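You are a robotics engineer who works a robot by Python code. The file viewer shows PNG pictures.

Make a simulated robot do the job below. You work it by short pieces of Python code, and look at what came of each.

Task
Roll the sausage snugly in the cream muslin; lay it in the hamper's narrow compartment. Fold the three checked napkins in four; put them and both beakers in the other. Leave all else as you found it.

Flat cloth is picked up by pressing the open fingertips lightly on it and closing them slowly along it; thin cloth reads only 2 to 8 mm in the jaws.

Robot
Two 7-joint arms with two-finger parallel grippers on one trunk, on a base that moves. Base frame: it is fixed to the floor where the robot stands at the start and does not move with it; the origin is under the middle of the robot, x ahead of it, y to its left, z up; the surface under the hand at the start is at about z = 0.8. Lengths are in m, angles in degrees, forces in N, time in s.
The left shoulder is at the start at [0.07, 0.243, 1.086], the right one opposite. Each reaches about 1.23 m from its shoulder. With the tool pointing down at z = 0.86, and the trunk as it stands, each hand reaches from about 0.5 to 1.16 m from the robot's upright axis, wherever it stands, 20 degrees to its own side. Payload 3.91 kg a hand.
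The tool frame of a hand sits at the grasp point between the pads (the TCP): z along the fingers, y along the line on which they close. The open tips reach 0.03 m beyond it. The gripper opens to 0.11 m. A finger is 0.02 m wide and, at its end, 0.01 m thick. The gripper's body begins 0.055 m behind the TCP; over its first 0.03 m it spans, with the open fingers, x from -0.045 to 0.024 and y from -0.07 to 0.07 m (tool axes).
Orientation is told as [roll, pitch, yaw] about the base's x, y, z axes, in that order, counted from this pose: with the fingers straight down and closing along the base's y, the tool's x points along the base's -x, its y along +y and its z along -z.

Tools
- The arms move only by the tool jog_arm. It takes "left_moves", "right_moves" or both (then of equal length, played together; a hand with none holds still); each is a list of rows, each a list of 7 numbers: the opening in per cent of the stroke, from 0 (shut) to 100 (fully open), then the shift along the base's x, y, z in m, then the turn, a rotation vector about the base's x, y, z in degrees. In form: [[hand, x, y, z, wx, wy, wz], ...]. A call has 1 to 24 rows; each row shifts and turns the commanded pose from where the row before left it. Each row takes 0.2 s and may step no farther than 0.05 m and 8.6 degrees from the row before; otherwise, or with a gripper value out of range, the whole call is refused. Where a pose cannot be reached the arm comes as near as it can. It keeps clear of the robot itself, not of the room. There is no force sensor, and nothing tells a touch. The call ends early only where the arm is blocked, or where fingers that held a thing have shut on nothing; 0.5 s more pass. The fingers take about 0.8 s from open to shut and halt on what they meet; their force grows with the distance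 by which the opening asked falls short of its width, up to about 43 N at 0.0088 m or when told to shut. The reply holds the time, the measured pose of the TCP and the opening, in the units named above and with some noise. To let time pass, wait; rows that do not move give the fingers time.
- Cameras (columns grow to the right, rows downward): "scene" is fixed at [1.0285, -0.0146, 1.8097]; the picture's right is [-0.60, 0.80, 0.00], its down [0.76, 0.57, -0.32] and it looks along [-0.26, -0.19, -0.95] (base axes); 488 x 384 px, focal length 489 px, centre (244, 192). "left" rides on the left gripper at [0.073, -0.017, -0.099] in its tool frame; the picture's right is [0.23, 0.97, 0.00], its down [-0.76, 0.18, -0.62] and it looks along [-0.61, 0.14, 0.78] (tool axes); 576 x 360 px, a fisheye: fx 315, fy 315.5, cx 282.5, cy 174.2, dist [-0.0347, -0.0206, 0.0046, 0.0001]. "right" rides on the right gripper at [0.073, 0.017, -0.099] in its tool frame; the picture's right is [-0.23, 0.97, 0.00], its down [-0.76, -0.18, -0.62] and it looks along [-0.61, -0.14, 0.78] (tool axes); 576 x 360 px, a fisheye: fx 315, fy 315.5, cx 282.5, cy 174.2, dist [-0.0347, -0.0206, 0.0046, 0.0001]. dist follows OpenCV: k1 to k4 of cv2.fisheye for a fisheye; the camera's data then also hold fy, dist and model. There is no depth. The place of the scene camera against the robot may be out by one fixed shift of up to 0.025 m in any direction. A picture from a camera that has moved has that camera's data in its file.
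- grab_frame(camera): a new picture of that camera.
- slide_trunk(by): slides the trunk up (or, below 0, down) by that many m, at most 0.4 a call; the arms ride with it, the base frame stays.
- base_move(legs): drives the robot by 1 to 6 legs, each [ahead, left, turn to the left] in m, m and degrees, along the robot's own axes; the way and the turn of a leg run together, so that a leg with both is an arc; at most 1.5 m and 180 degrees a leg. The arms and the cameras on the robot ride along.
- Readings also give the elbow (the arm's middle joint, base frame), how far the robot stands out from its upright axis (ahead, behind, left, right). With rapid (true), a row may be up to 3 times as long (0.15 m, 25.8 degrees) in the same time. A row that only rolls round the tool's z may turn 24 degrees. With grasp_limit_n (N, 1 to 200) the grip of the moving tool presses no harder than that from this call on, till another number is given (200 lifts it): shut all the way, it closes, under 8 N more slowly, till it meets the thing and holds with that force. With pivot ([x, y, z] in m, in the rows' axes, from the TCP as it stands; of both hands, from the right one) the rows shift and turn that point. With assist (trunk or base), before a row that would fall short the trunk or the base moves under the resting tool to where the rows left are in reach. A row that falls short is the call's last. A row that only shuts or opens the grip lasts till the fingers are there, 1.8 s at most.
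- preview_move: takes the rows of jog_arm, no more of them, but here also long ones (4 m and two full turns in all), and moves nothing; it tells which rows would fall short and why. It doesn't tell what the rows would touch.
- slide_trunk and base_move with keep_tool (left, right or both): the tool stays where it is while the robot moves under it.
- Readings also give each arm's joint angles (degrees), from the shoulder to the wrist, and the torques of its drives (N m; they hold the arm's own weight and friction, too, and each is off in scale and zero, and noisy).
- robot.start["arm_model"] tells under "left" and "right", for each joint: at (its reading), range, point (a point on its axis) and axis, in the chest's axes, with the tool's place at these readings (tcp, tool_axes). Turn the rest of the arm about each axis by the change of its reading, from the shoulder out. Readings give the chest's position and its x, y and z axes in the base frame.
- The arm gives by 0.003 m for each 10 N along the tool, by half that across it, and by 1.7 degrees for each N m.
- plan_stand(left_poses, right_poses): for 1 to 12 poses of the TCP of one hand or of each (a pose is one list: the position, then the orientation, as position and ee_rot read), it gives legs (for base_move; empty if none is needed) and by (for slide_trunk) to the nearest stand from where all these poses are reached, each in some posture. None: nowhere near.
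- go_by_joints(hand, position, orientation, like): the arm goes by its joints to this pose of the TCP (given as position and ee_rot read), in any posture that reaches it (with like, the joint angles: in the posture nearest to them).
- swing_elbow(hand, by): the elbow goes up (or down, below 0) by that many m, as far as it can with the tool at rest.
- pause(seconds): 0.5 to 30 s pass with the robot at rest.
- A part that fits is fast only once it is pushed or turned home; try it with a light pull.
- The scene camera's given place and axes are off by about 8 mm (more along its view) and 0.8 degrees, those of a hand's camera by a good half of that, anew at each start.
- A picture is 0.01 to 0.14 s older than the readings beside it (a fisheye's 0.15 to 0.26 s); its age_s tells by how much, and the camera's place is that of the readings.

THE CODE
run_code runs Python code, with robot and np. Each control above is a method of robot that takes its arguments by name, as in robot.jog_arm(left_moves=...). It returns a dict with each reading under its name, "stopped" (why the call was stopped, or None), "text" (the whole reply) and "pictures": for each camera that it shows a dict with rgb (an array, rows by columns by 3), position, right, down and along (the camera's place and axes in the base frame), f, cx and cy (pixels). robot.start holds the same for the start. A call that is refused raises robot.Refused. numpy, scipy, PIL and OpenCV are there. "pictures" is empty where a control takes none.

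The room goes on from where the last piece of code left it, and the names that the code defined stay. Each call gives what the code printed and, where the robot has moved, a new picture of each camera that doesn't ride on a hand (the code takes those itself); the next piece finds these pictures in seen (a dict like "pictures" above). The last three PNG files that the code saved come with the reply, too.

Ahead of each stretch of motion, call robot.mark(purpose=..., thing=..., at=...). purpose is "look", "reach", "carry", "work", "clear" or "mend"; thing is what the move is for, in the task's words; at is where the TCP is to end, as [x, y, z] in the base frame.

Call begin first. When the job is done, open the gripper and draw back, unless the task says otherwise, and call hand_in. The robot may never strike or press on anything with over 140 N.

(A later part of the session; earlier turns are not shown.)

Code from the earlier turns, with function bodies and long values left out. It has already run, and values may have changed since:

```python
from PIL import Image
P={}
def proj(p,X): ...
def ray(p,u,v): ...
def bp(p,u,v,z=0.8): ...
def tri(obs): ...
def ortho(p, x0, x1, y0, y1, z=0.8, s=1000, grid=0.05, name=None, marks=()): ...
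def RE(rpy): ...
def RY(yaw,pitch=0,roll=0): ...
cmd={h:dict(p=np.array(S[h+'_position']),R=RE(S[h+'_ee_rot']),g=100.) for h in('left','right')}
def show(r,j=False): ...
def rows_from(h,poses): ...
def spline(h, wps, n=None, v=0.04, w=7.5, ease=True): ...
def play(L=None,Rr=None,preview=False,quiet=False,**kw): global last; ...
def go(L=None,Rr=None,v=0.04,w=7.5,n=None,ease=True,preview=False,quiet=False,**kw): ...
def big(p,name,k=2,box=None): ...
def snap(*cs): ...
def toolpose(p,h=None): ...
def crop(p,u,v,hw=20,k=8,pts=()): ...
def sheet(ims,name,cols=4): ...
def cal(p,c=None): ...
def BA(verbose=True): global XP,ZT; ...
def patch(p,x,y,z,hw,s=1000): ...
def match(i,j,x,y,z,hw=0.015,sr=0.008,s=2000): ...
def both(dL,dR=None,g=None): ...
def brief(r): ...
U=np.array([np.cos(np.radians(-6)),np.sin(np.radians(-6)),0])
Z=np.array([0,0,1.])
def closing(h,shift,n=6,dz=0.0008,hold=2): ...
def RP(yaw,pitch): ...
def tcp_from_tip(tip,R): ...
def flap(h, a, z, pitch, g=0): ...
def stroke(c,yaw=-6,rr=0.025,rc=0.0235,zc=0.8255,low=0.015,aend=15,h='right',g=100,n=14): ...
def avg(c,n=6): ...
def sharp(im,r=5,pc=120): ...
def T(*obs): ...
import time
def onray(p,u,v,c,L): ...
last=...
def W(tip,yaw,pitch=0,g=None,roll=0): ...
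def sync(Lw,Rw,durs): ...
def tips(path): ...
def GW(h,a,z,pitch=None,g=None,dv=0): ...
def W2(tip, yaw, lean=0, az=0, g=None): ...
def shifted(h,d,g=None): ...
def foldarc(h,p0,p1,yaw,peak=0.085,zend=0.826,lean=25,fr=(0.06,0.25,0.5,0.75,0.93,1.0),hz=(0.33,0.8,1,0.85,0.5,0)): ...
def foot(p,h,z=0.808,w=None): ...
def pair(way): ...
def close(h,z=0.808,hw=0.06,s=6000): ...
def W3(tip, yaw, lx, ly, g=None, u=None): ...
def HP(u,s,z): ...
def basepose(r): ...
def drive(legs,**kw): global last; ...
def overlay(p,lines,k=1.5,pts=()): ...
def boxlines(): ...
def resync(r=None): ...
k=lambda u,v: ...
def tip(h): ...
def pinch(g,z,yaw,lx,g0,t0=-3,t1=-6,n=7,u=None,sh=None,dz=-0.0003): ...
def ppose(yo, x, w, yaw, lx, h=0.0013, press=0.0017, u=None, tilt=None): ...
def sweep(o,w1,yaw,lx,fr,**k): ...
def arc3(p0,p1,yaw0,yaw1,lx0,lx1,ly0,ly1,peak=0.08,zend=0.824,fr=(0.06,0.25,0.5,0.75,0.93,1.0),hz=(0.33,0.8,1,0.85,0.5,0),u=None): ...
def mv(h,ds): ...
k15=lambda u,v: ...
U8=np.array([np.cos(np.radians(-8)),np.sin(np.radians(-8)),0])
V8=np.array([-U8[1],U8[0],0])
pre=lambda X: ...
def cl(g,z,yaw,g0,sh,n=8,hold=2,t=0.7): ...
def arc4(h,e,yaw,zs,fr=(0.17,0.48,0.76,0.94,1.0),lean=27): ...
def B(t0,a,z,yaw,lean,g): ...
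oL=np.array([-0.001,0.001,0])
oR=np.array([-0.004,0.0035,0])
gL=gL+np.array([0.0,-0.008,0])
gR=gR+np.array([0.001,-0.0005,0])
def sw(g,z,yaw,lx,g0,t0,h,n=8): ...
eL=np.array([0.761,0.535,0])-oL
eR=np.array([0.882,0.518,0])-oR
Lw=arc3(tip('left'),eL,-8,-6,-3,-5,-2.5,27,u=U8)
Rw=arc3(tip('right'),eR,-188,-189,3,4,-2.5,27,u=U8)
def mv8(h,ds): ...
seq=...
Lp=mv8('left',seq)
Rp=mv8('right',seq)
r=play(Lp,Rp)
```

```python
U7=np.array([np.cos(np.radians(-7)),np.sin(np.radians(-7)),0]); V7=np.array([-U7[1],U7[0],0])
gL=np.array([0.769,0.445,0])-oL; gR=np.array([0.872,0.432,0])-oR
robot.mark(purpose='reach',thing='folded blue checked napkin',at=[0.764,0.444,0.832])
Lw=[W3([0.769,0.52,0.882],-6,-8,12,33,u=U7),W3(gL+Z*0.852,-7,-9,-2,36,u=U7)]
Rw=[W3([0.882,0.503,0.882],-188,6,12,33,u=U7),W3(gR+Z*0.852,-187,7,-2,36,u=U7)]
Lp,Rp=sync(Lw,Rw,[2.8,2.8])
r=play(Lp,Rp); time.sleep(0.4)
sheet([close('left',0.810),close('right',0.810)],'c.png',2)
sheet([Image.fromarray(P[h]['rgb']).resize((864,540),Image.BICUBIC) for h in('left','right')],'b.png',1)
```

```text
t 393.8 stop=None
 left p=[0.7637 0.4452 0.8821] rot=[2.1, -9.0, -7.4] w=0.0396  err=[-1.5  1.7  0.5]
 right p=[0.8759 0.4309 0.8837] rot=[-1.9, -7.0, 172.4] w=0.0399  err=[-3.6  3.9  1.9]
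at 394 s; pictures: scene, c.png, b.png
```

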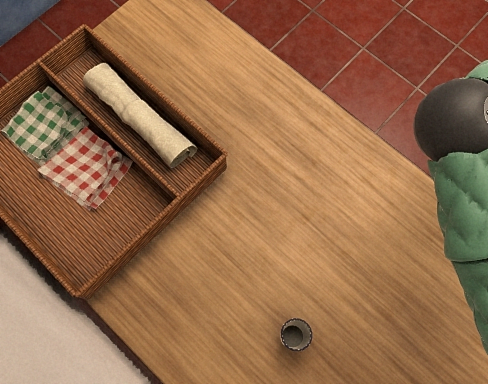

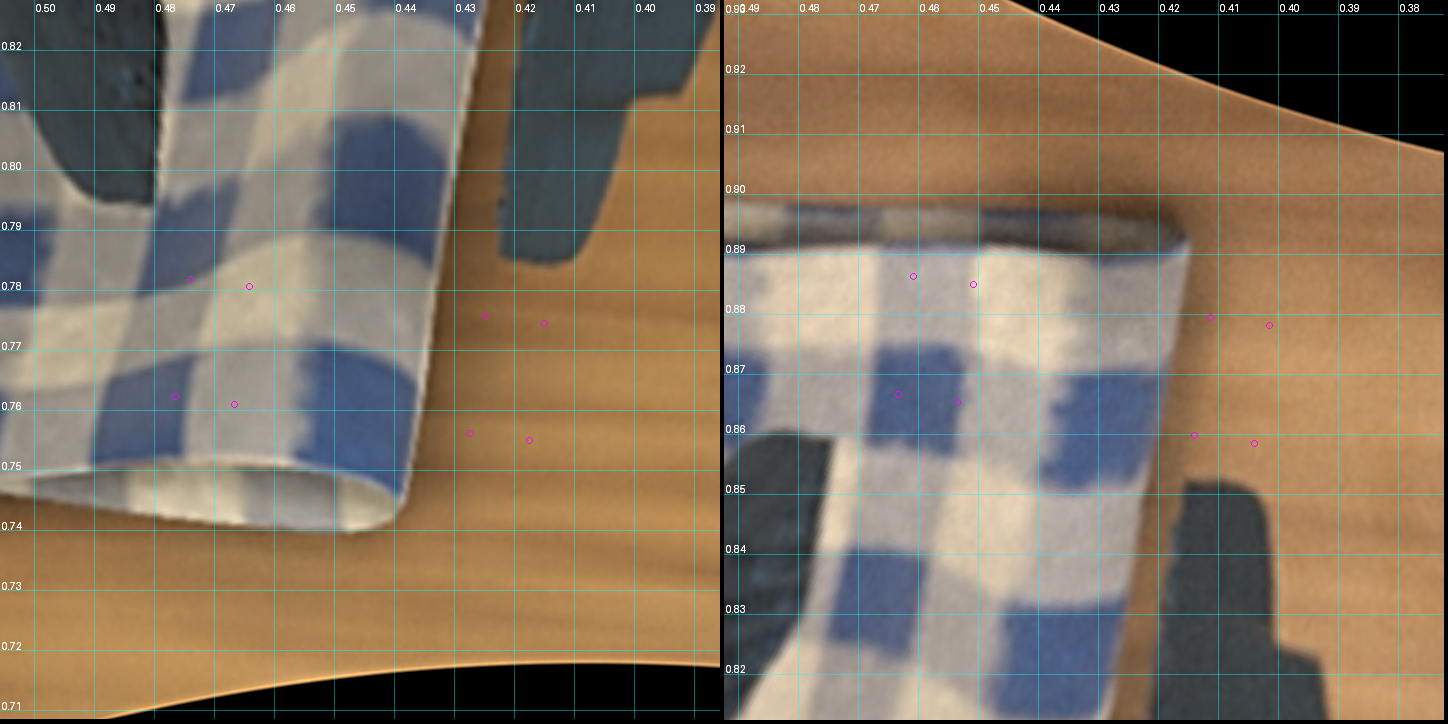

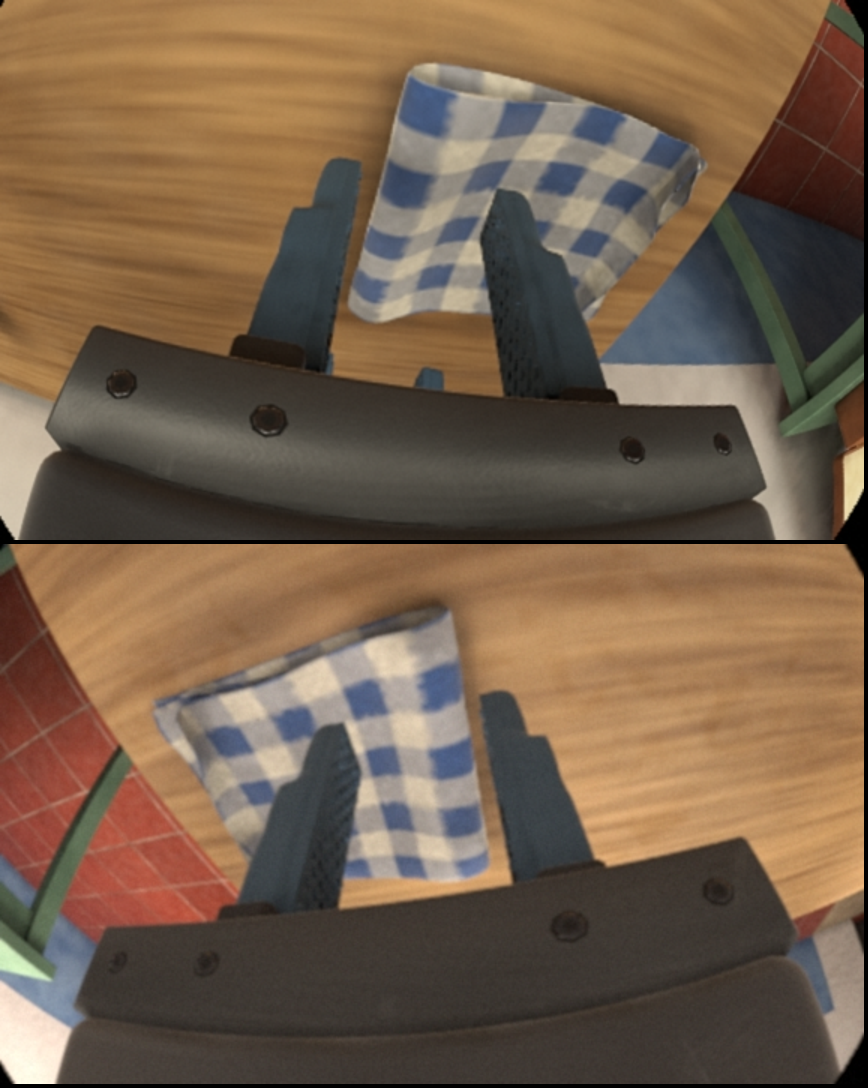

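```python
gL=gL+np.array([-0.001,0.002,0]); gR=gR+np.array([0.001,-0.0005,0])
Lp,Rp=sync([W3(gL+Z*0.825,-7,-9,-2.5,36,u=U7),W3(gL+Z*0.8003,-7,-9,-2.5,36,u=U7)],[W3(gR+Z*0.825,-187,7,-2.5,36,u=U7),W3(gR+Z*0.7992,-187,7,-2.5,36,u=U7)],[1.4,2.4])
def clo(pose,shift,n=6,dz=0.0003):
    p,R,g=pose
    return [(p+np.array(shift)*k/n+Z*dz,R,g*(1-k/n)) for k in range(1,n+1)]+[(p+np.array(shift)+Z*dz,R,0)]*2
Lp=Lp+[Lp[-1]]+clo(Lp[-1],V7*0.021); Rp=Rp+[Rp[-1]]+clo(Rp[-1],V7*0.021)
r=play(Lp,Rp); brief(r)
c1=[close('left',0.806),close('right',0.806)]
if min(r['left_grip_width'],r['right_grip_width'])>0.0012:
    robot.mark(purpose='carry',thing='folded blue checked napkin',at=list(HP(0.046,0.14,0.852)))
    tl,tr=tip('left'),tip('right'); d=np.array([0.004,0.002,0.06])
    Lp,Rp=sync([W3(tl+d,-7,-9.5,-1,0,u=U7)],[W3(tr+d,-187,8,-1,0,u=U7)],[3])
    r=play(Lp,Rp); brief(r); time.sleep(0.4)
ps=snap('left','right')
sheet(c1,'c.png',2)
sheet([Image.fromarray(P[h]['rgb']).resize((864,540),Image.BICUBIC) for h in('left','right')],'b.png',1)
```

```text
t 396.9 stop=None
 left p=[0.7652 0.4675 0.8335] rot=[2.5, -9.1, -7.6] w=0.0090  err=[-1.5  1.4  3.3]
 right p=[0.8789 0.4506 0.8327] rot=[-2.5, -7.3, 172.6] w=0.0104  err=[-4.1  3.5  3.5]
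l z=0.8335 e=[-1.5  1.4  3.3] tq=[41.84, -3.44, 26.44, -2.25] w=0.0090 | r z=0.8327 e=[-4.1  3.5  3.5] tq=[46.18, -0.78, 15.04, -5.63] w=0.0104
t 398.9 stop=None
 left p=[0.7688 0.4705 0.8907] rot=[1.4, -9.2, -7.4] w=0.0078  err=[-1.8  1.6  0.5]
 right p=[0.8837 0.4542 0.891 ] rot=[-0.9, -8.3, 172.3] w=0.0100  err=[-3.9  4.4  1.8]
l z=0.8907 e=[-1.8  1.6  0.5] tq=[46.9, -4.27, 31.86, -2.51] w=0.0078 | r z=0.8910 e=[-3.9  4.4  1.8] tq=[49.34, 0.45, 16.9, -6.19] w=0.0100
at 399 s; pictures: scene, c.png, b.png
```

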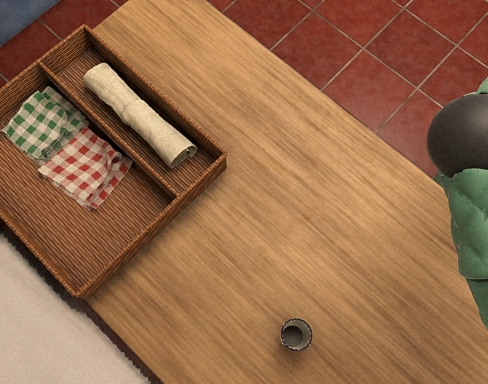

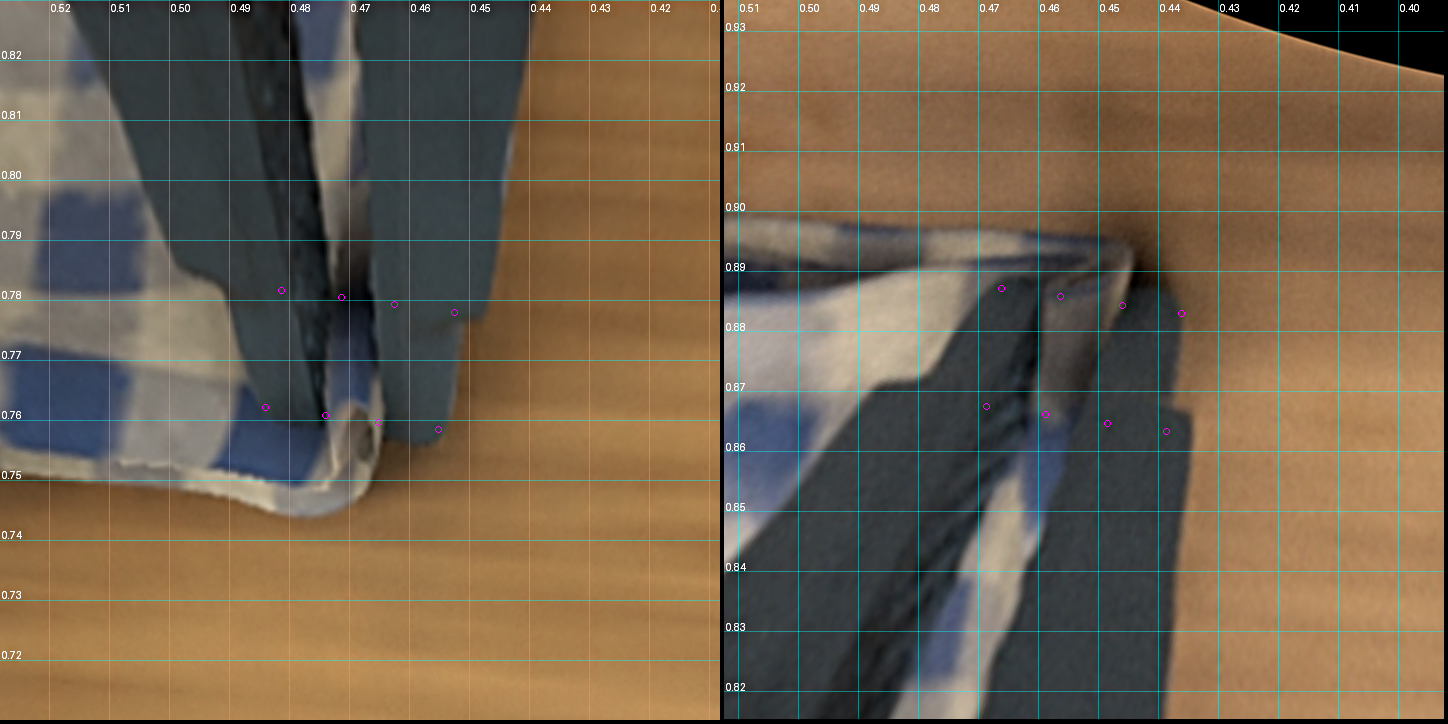

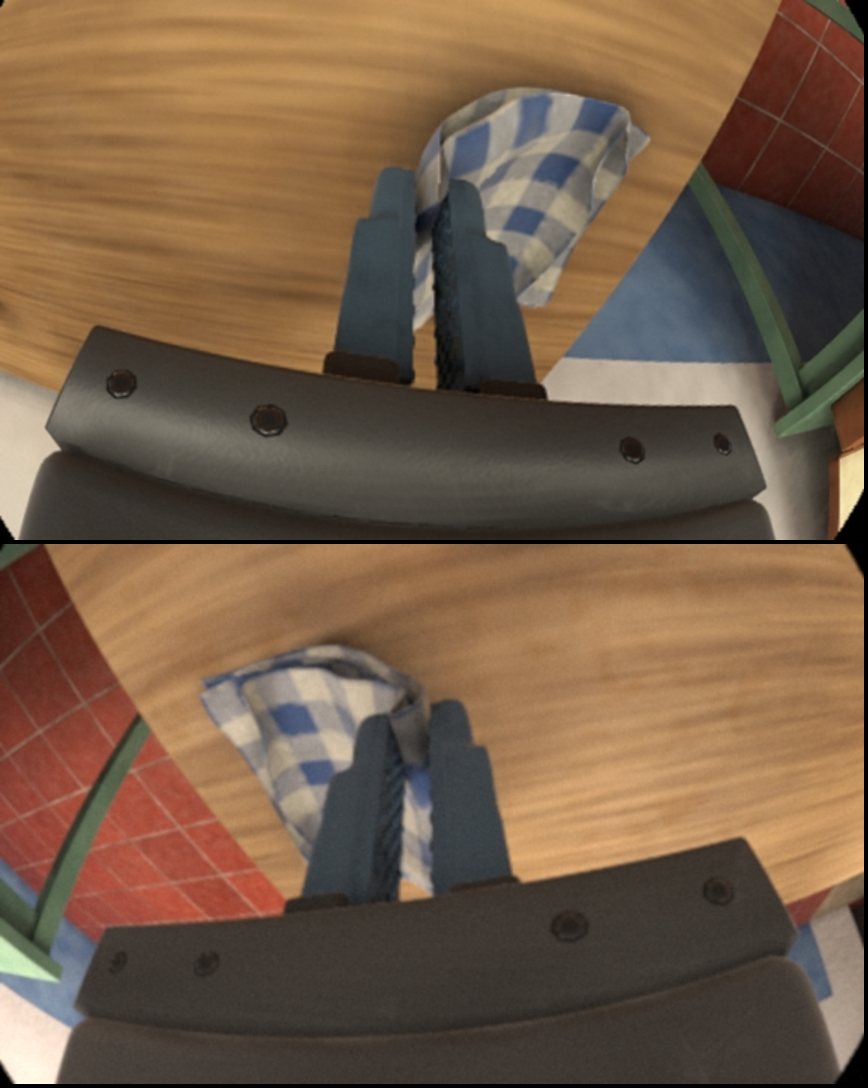

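```python
sep=np.linalg.norm(tip('right')-tip('left')); print(sep)
B_H=np.array([0.10,-0.235,0]); b0,A0=basepose(last); dB=B_H-b0; print(b0,dB,last['robot x, y, heading'])
tl,tr=tip('left'),tip('right'); d0=(tr-tl)/sep
e=HP(0.046,0.03,1.065)-dB
m1=tl+np.array([0.01,-0.01,0.09]); m2=np.array([0.82,0.40,1.04])
Lw=[W3(m1,-7,-9.5,0,0,u=U7),W3(m2,-6.5,-10,0,0,u=U7),W3(e,-6,-10,0,0,u=U)]
Rw=[W3(m1+d0*sep,-187,8,0,0,u=U7),W3(m2+U7*sep,-186.5,8,0,0,u=U7),W3(e+U*sep,-186,8,0,0,u=U)]
Lp,Rp=sync(Lw,Rw,[3,2.8,2.8]); print(e)
f=HP(0.046,0.165,0.83)-dB
L2,R2=sync(Lw+[W3(f,-6,-10,0,0,u=U)],Rw+[W3(f+U*sep,-186,8,0,0,u=U)],[3,3.5,4,8])
r=play(L2,R2,preview=True)
if r['text'].startswith('every'):
    r=play(Lp,Rp); OFF={h:np.array(last[h+'_position'])-cmd[h]['p'] for h in cmd}
    if not r['stopped'] and min(r['left_grip_width'],r['right_grip_width'])>0.0012:
        d=A0.inv().apply(dB)
        r=drive([[float(d[0]),float(d[1]),0]]); resync(); time.sleep(0.6)
        ps=snap('scene','left','right')
        big(ps[0],'a.png',4,(0,40,260,340))
        sheet([overlay(P['left'],boxlines(),2),overlay(P['right'],boxlines(),2)],'b.png',1)
```

```text
0.10949525103857244
[0.0589 0.4259 0.    ] [ 0.0411 -0.6609  0.    ] [0.0589, 0.4259, 0.2]
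[0.8775 0.3103 1.065 ]
every row is in reach
t 402.2 stop=None
 left p=[0.8708 0.3122 1.0948] rot=[0.3, -9.9, -6.3] w=0.0078  err=[-1.5  1.4  0.3]
 right p=[0.9867 0.3023 1.0963] rot=[-0.1, -8.0, 173.3] w=0.0100  err=[-3.9  3.9  1.6]
[0.1007, -0.2244, 0.6] None
t 407.0 stop=None
 left p=[ 0.9156 -0.337   1.0945] rot=[0.4, -9.9, -5.7] w=0.0078  err=[ 0.8 -3.3 -0. ]
 right p=[ 1.0317 -0.3461  1.096 ] rot=[-0.1, -8.0, 173.8] w=0.0100  err=[-1.4 -0.8  1.3]
at 409 s; pictures: scene, a.png, b.png
```

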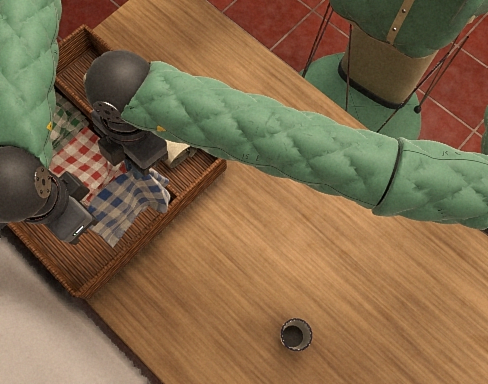

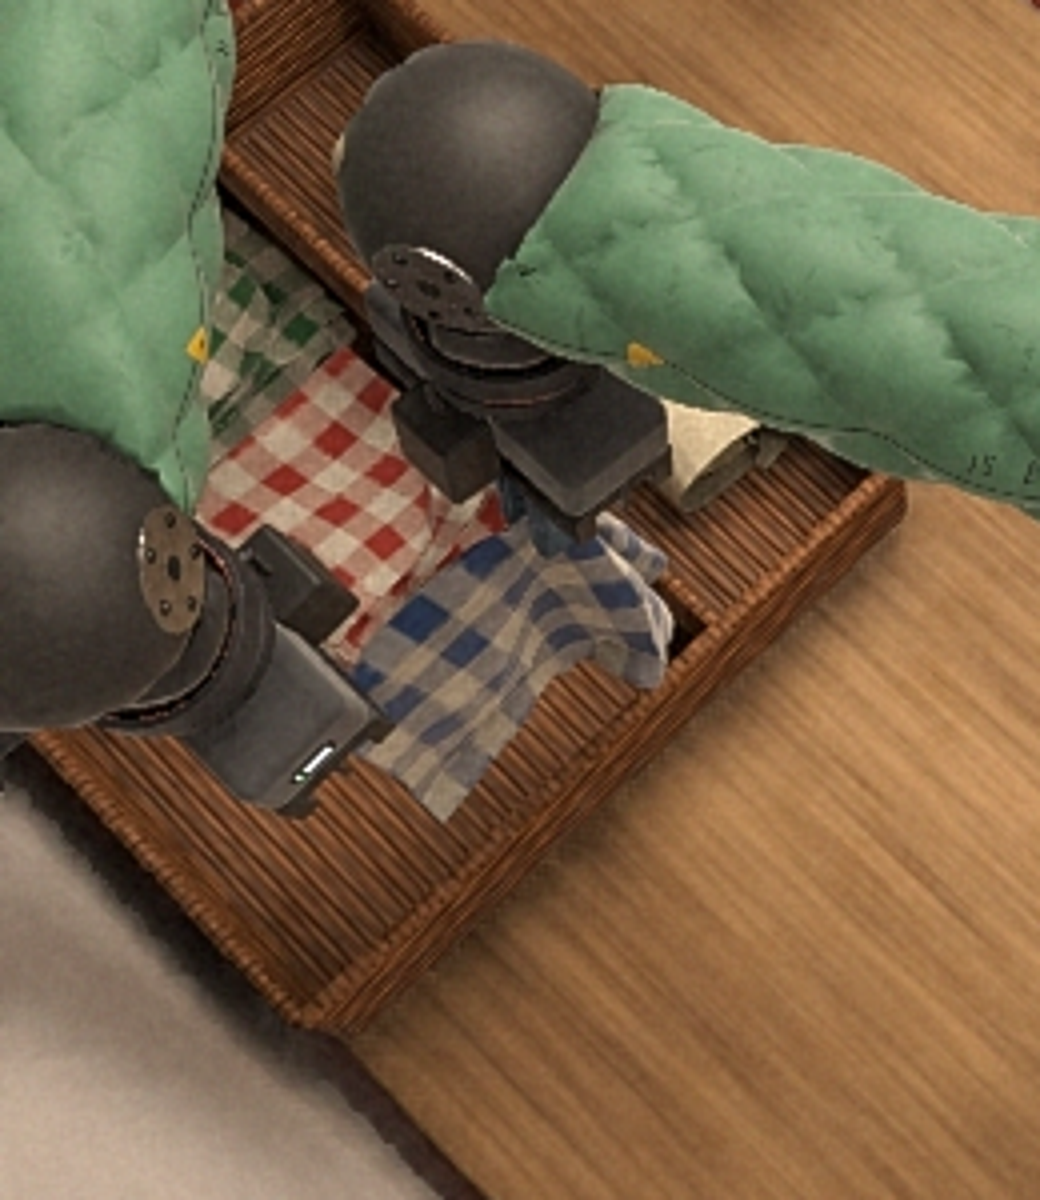

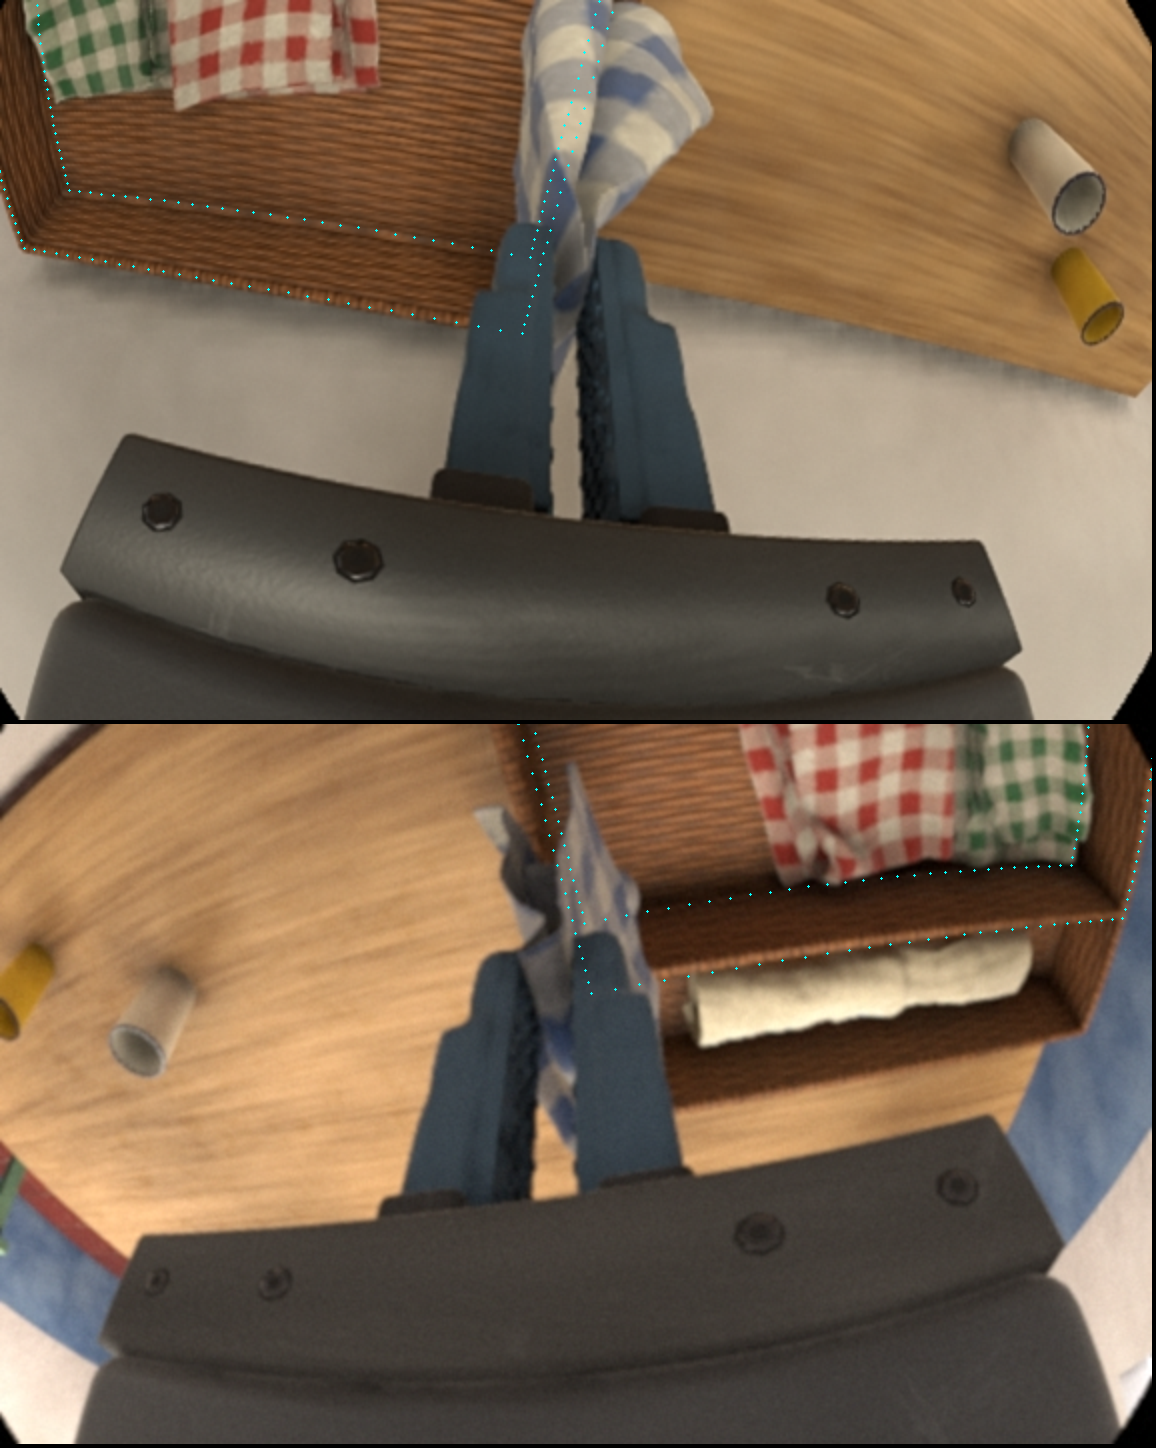

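```python
pts=[(0.040,0.985),(0.046,0.935),(0.078,0.895),(0.125,0.858),(0.160,0.833)]
Lw=[W3(HP(0.043,s,z),-6,-10,0,0,u=U) for s,z in pts]
Rw=[W3(HP(0.043+sep,s,z),-186,7.5,0,0,u=U) for s,z in pts]
Lp,Rp=sync(Lw,Rw,[2.5,1.8,2,2.5,2.5])
r=play(Lp,Rp); brief(r); time.sleep(0.4)
ps=snap('scene','left','right')
big(ps[0],'a.png',4,(0,40,260,340))
sheet([Image.fromarray(P[h]['rgb']).resize((864,540)) for h in('left','right')],'b.png',1)
```

```text
t 412.4 stop=None
 left p=[ 0.8952 -0.4765  0.8626] rot=[0.4, -9.9, -6.2] w=0.0078  err=[-1.7  2.6  0.1]
 right p=[ 1.0101 -0.4873  0.8648] rot=[-0.2, -7.5, 173.4] w=0.0100  err=[-4.7  4.2  2.1]
l z=0.8626 e=[-1.7  2.6  0.1] tq=[55.56, -1.45, 33.01, -3.85] w=0.0078 | r z=0.8648 e=[-4.7  4.2  2.1] tq=[48.42, -5.07, 16.99, -5.5] w=0.0100
at 412 s; pictures: scene, a.png, b.png
```

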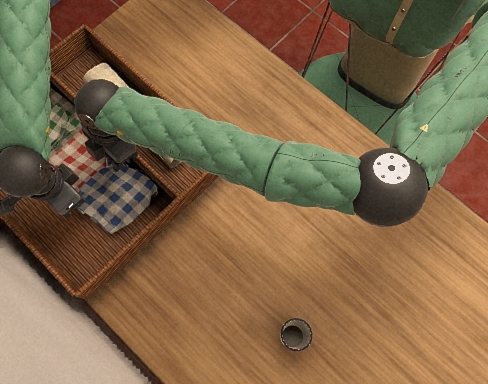

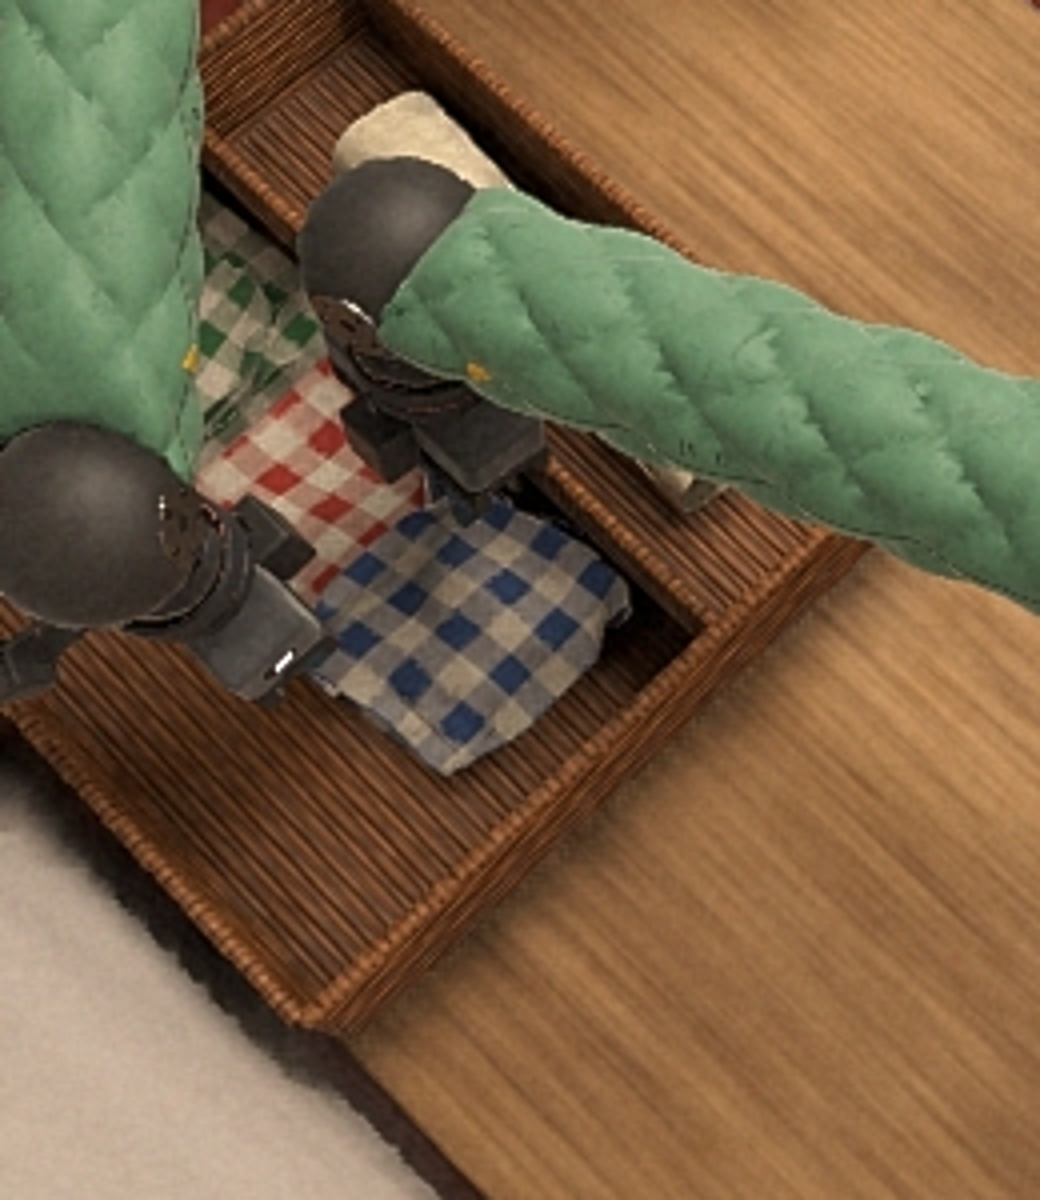

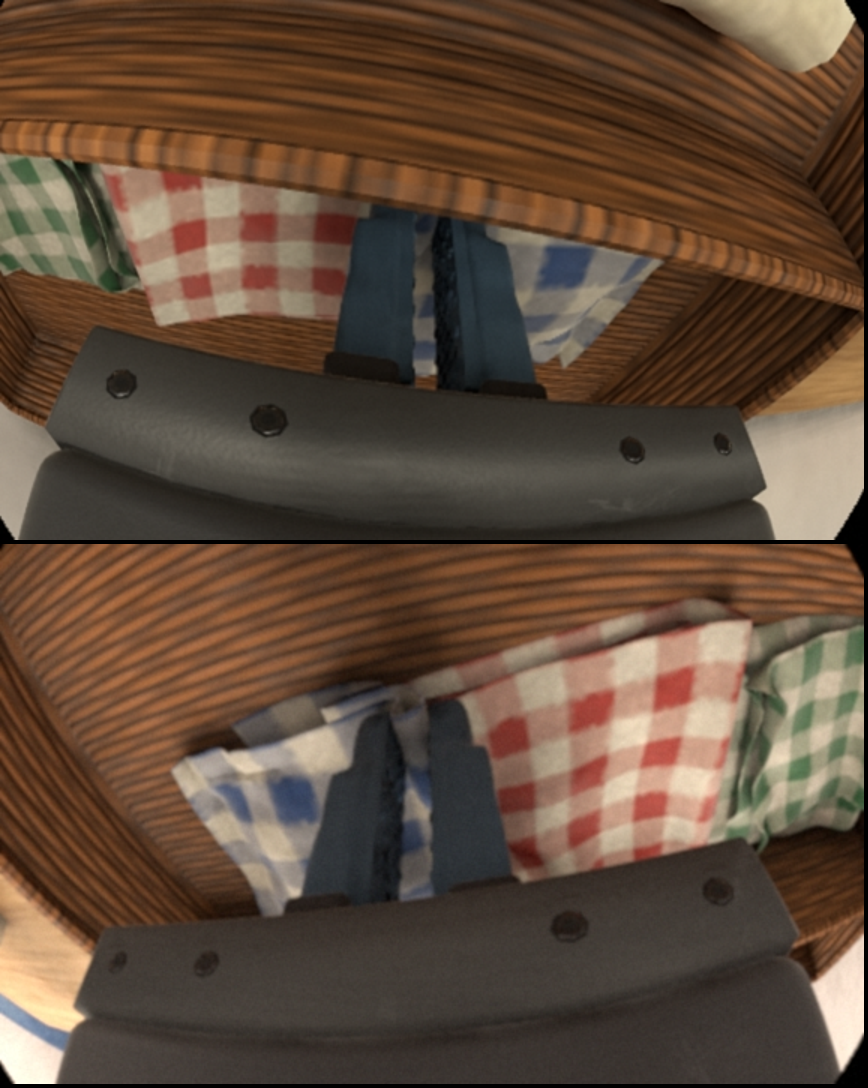

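```python
pa=avg('scene',6); pl=avg('left',4); pr=avg('right',6)
sheet([sharp(ortho(cal(p),0.87,1.07,-0.52,-0.31,z=0.809,s=3600,grid=0.02),4,90) for p in(pa,pr)],'a.png',2)
im=Image.fromarray(np.clip((pr['rgb']/255.)**0.75*255,0,255).astype(np.uint8)).crop((100,70,320,260)).resize((1320,1140),Image.BICUBIC); sharp(im,5,80).save('b.png')
im=Image.fromarray(np.clip((pa['rgb']/255.)**0.7*255,0,255).astype(np.uint8)).crop((65,150,175,245)).resize((1210,1045),Image.BICUBIC); sharp(im,7,80).save('c.png')
```

```text
at 412 s; pictures: a.png, b.png, c.png
```

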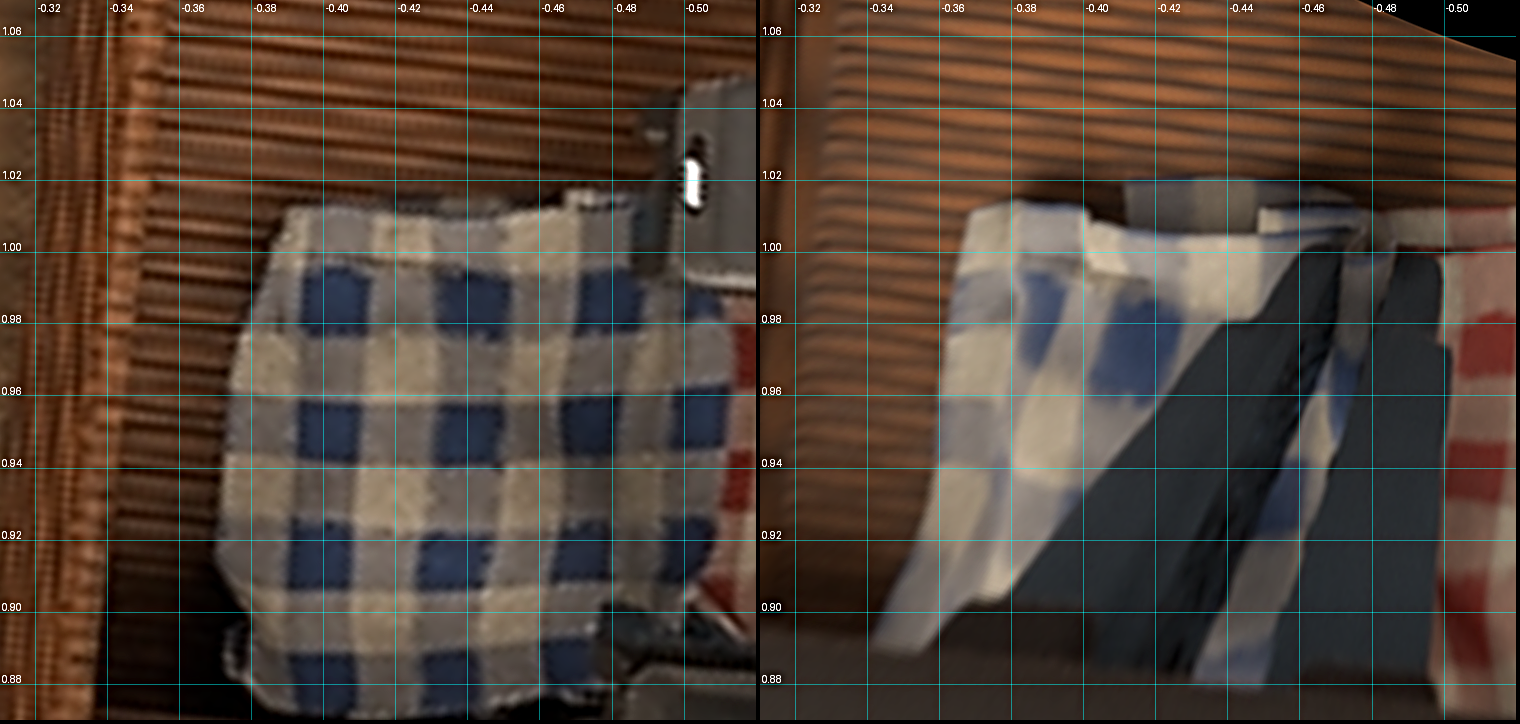

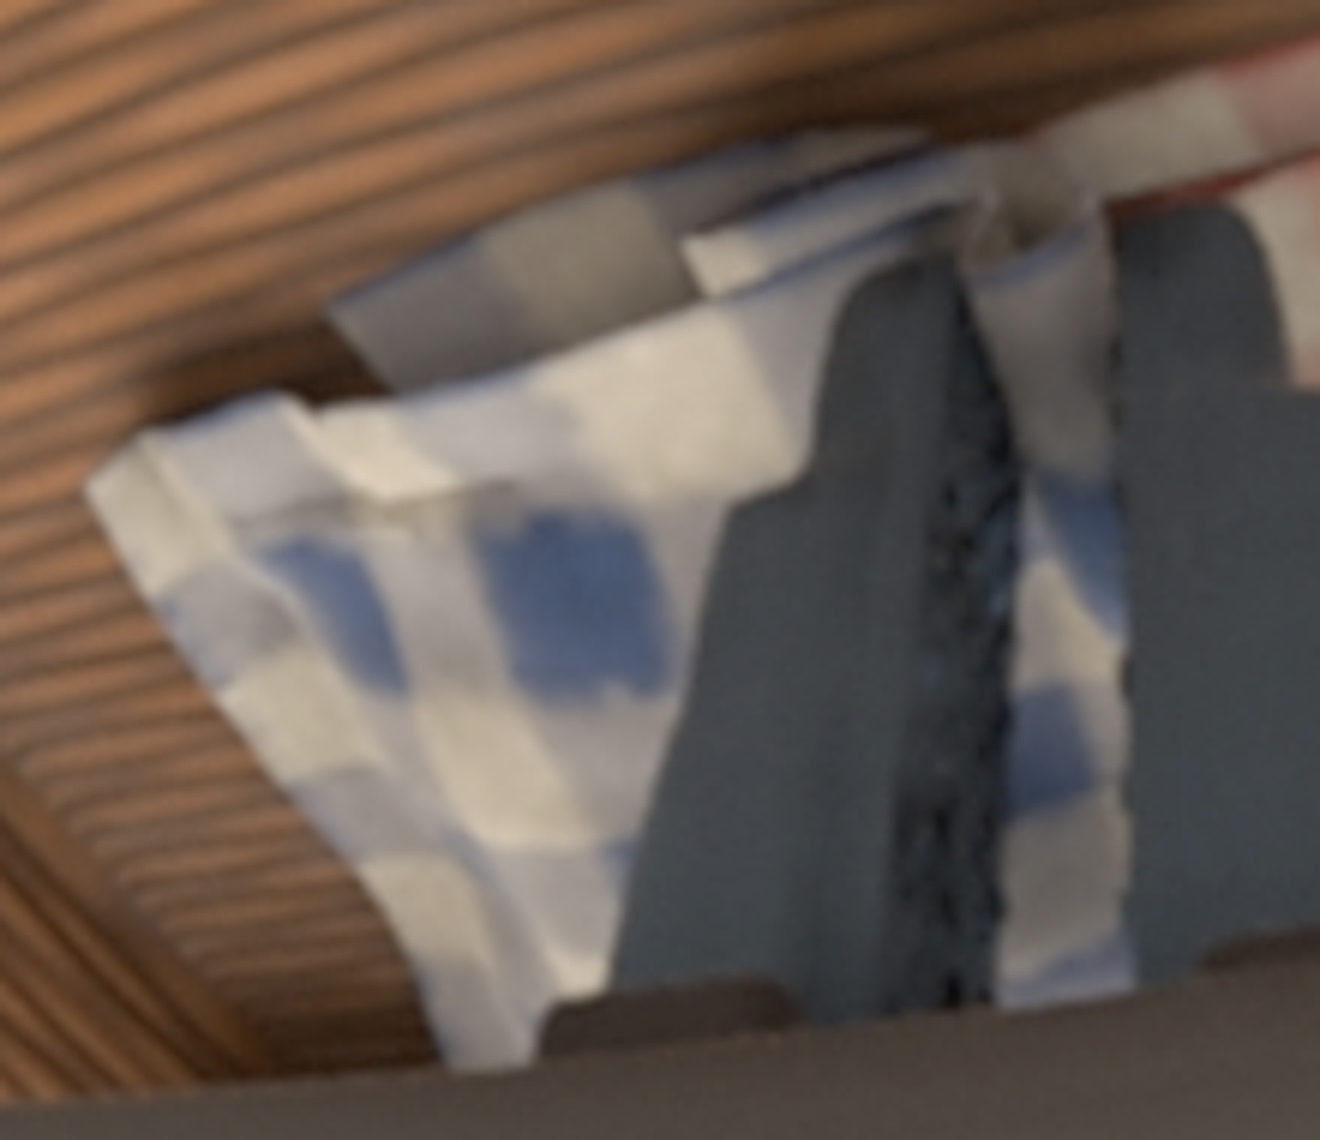

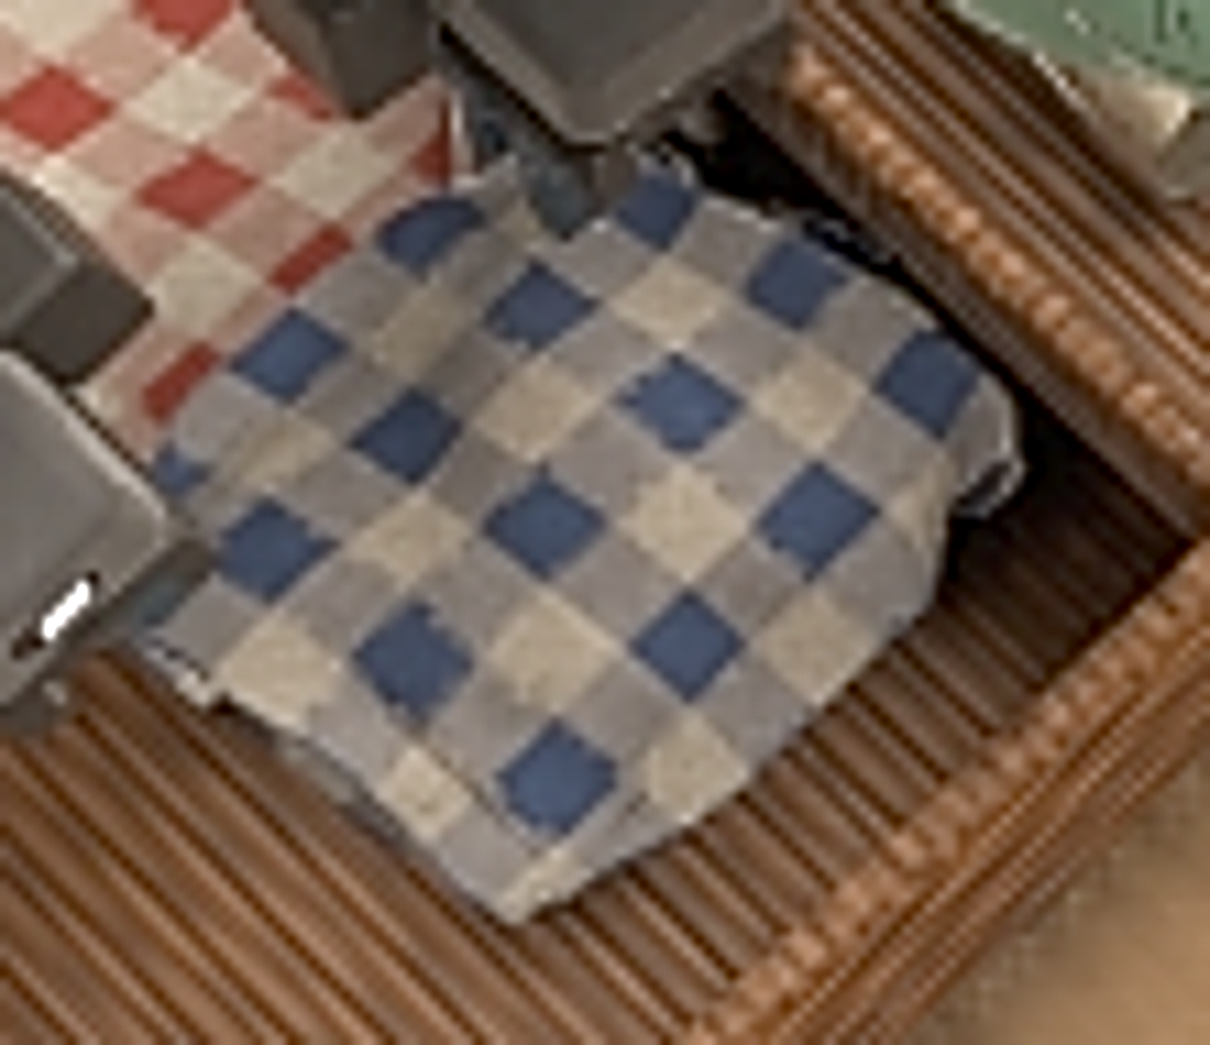

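```python
print(tip('left'),tip('right'),last['left_grip_width'],last['right_grip_width'])
robot.mark(purpose='carry',thing='folded blue checked napkin',at=list(HP(0.043,0.205,0.87)))
pts=[(0.178,0.848),(0.205,0.843)]
Lw=[W3(HP(0.043,s,z),-6,-10,0,0,u=U) for s,z in pts]
Rw=[W3(HP(0.043+sep,s,z),-186,7.5,0,0,u=U) for s,z in pts]
Lp,Rp=sync(Lw,Rw,[2,2.5])
r=play(Lp,Rp); brief(r); time.sleep(0.5)
pa=avg('scene',5); pl=avg('left',3); pr=avg('right',5)
sheet([sharp(ortho(cal(p),0.85,1.07,-0.57,-0.33,z=0.809,s=3200,grid=0.02),4,90) for p in(pa,pr)],'a.png',2)
im=Image.fromarray(np.clip((pr['rgb']/255.)**0.75*255,0,255).astype(np.uint8)).crop((70,70,330,260)).resize((1300,950),Image.BICUBIC); sharp(im,5,80).save('b.png')
```

```text
[ 0.902  -0.4796  0.833 ] [ 1.0109 -0.4911  0.833 ] 0.0078 0.01
t 413.8 stop=None
 left p=[ 0.8904 -0.521   0.8722] rot=[0.4, -9.9, -6.2] w=0.0078  err=[-1.8  2.8 -0.3]
 right p=[ 1.0051 -0.532   0.8747] rot=[-0.2, -7.5, 173.4] w=0.0100  err=[-5.   4.2  2. ]
l z=0.8722 e=[-1.8  2.8 -0.3] tq=[55.68, -0.62, 32.4, -4.24] w=0.0078 | r z=0.8747 e=[-5.   4.2  2. ] tq=[47.75, -6.94, 17.28, -5.67] w=0.0100
at 414 s; pictures: scene, a.png, b.png
```

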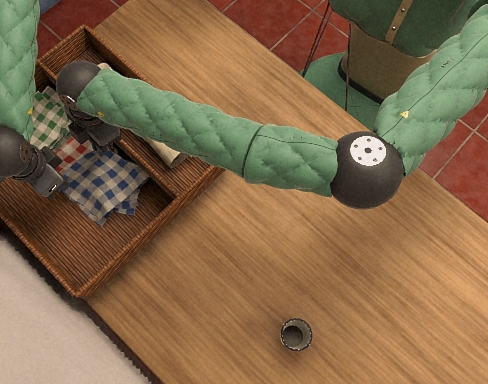

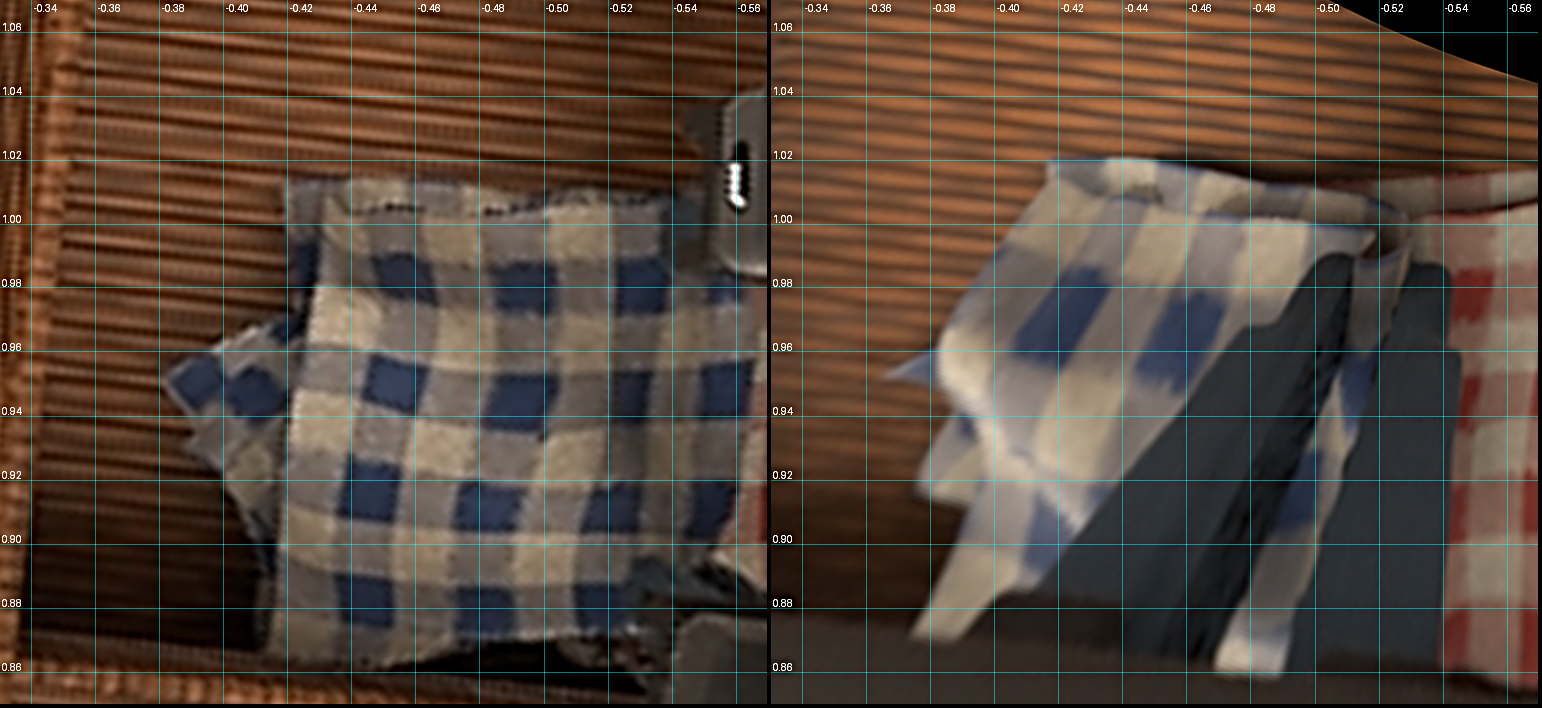

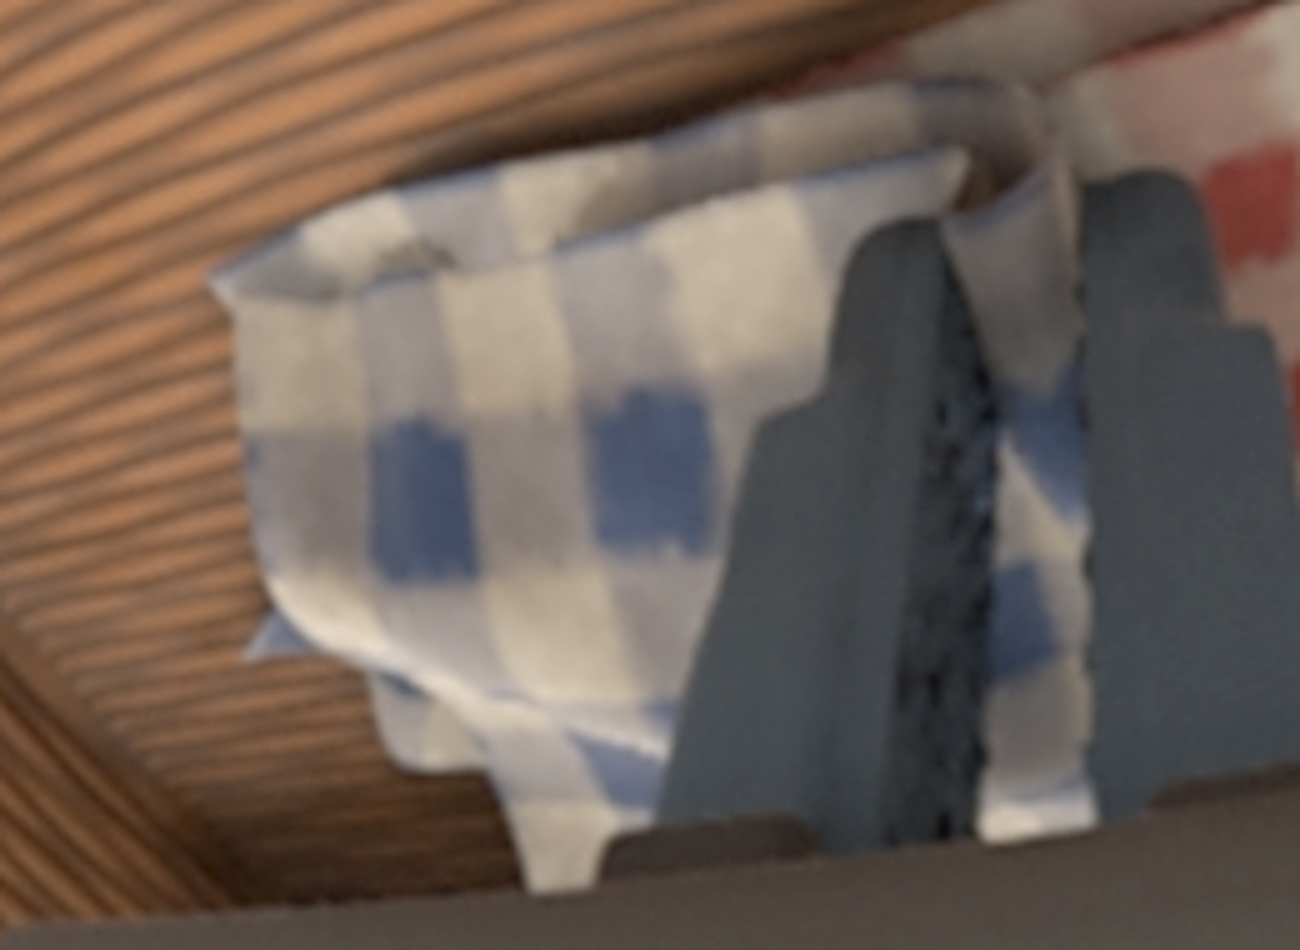

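```python
robot.mark(purpose='mend',thing='folded blue checked napkin (corner folded over inside)',at=list(HP(0.06,0.055,1.045)))
pts=[(0.048,0.165,0.90,-12,5.5),(0.056,0.10,0.97,-14,3),(0.060,0.058,1.02,-15,1.5)]
Lw=[W3(HP(u_,s,z),-6,a,0,0,u=U) for u_,s,z,a,b in pts]
Rw=[W3(HP(u_+sep+0.002,s,z),-186,b,0,0,u=U) for u_,s,z,a,b in pts]
Lp,Rp=sync(Lw,Rw,[2.5,3,2.5])
r=play(Lp,Rp,preview=True)
if r['text'].startswith('every'):
    r=play(Lp,Rp); brief(r); time.sleep(1.0)
    pa=avg('scene',5); pl=avg('left',2); pr=avg('right',2)
    im=Image.fromarray(np.clip((pa['rgb']/255.)**0.75*255,0,255).astype(np.uint8)).crop((20,90,220,270)).resize((1200,1080),Image.BICUBIC); sharp(im,5,80).save('a.png')
    sheet([overlay(P['left'],boxlines(),2),overlay(P['right'],boxlines(),2)],'b.png',1)
```

```text
every row is in reach
t 416.9 stop=None
 left p=[ 0.9199 -0.3762  1.0501] rot=[0.4, -15.1, -6.1] w=0.0078  err=[-2.   2.9  1.1]
 right p=[ 1.0363 -0.3869  1.0525] rot=[-0.2, -1.5, 173.4] w=0.0100  err=[-5.   4.8  2.5]
l z=1.0501 e=[-2.   2.9  1.1] tq=[54.1, -0.84, 32.59, -6.15] w=0.0078 | r z=1.0525 e=[-5.   4.8  2.5] tq=[49.3, -3.87, 16.59, -7.69] w=0.0100
at 418 s; pictures: scene, a.png, b.png
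```

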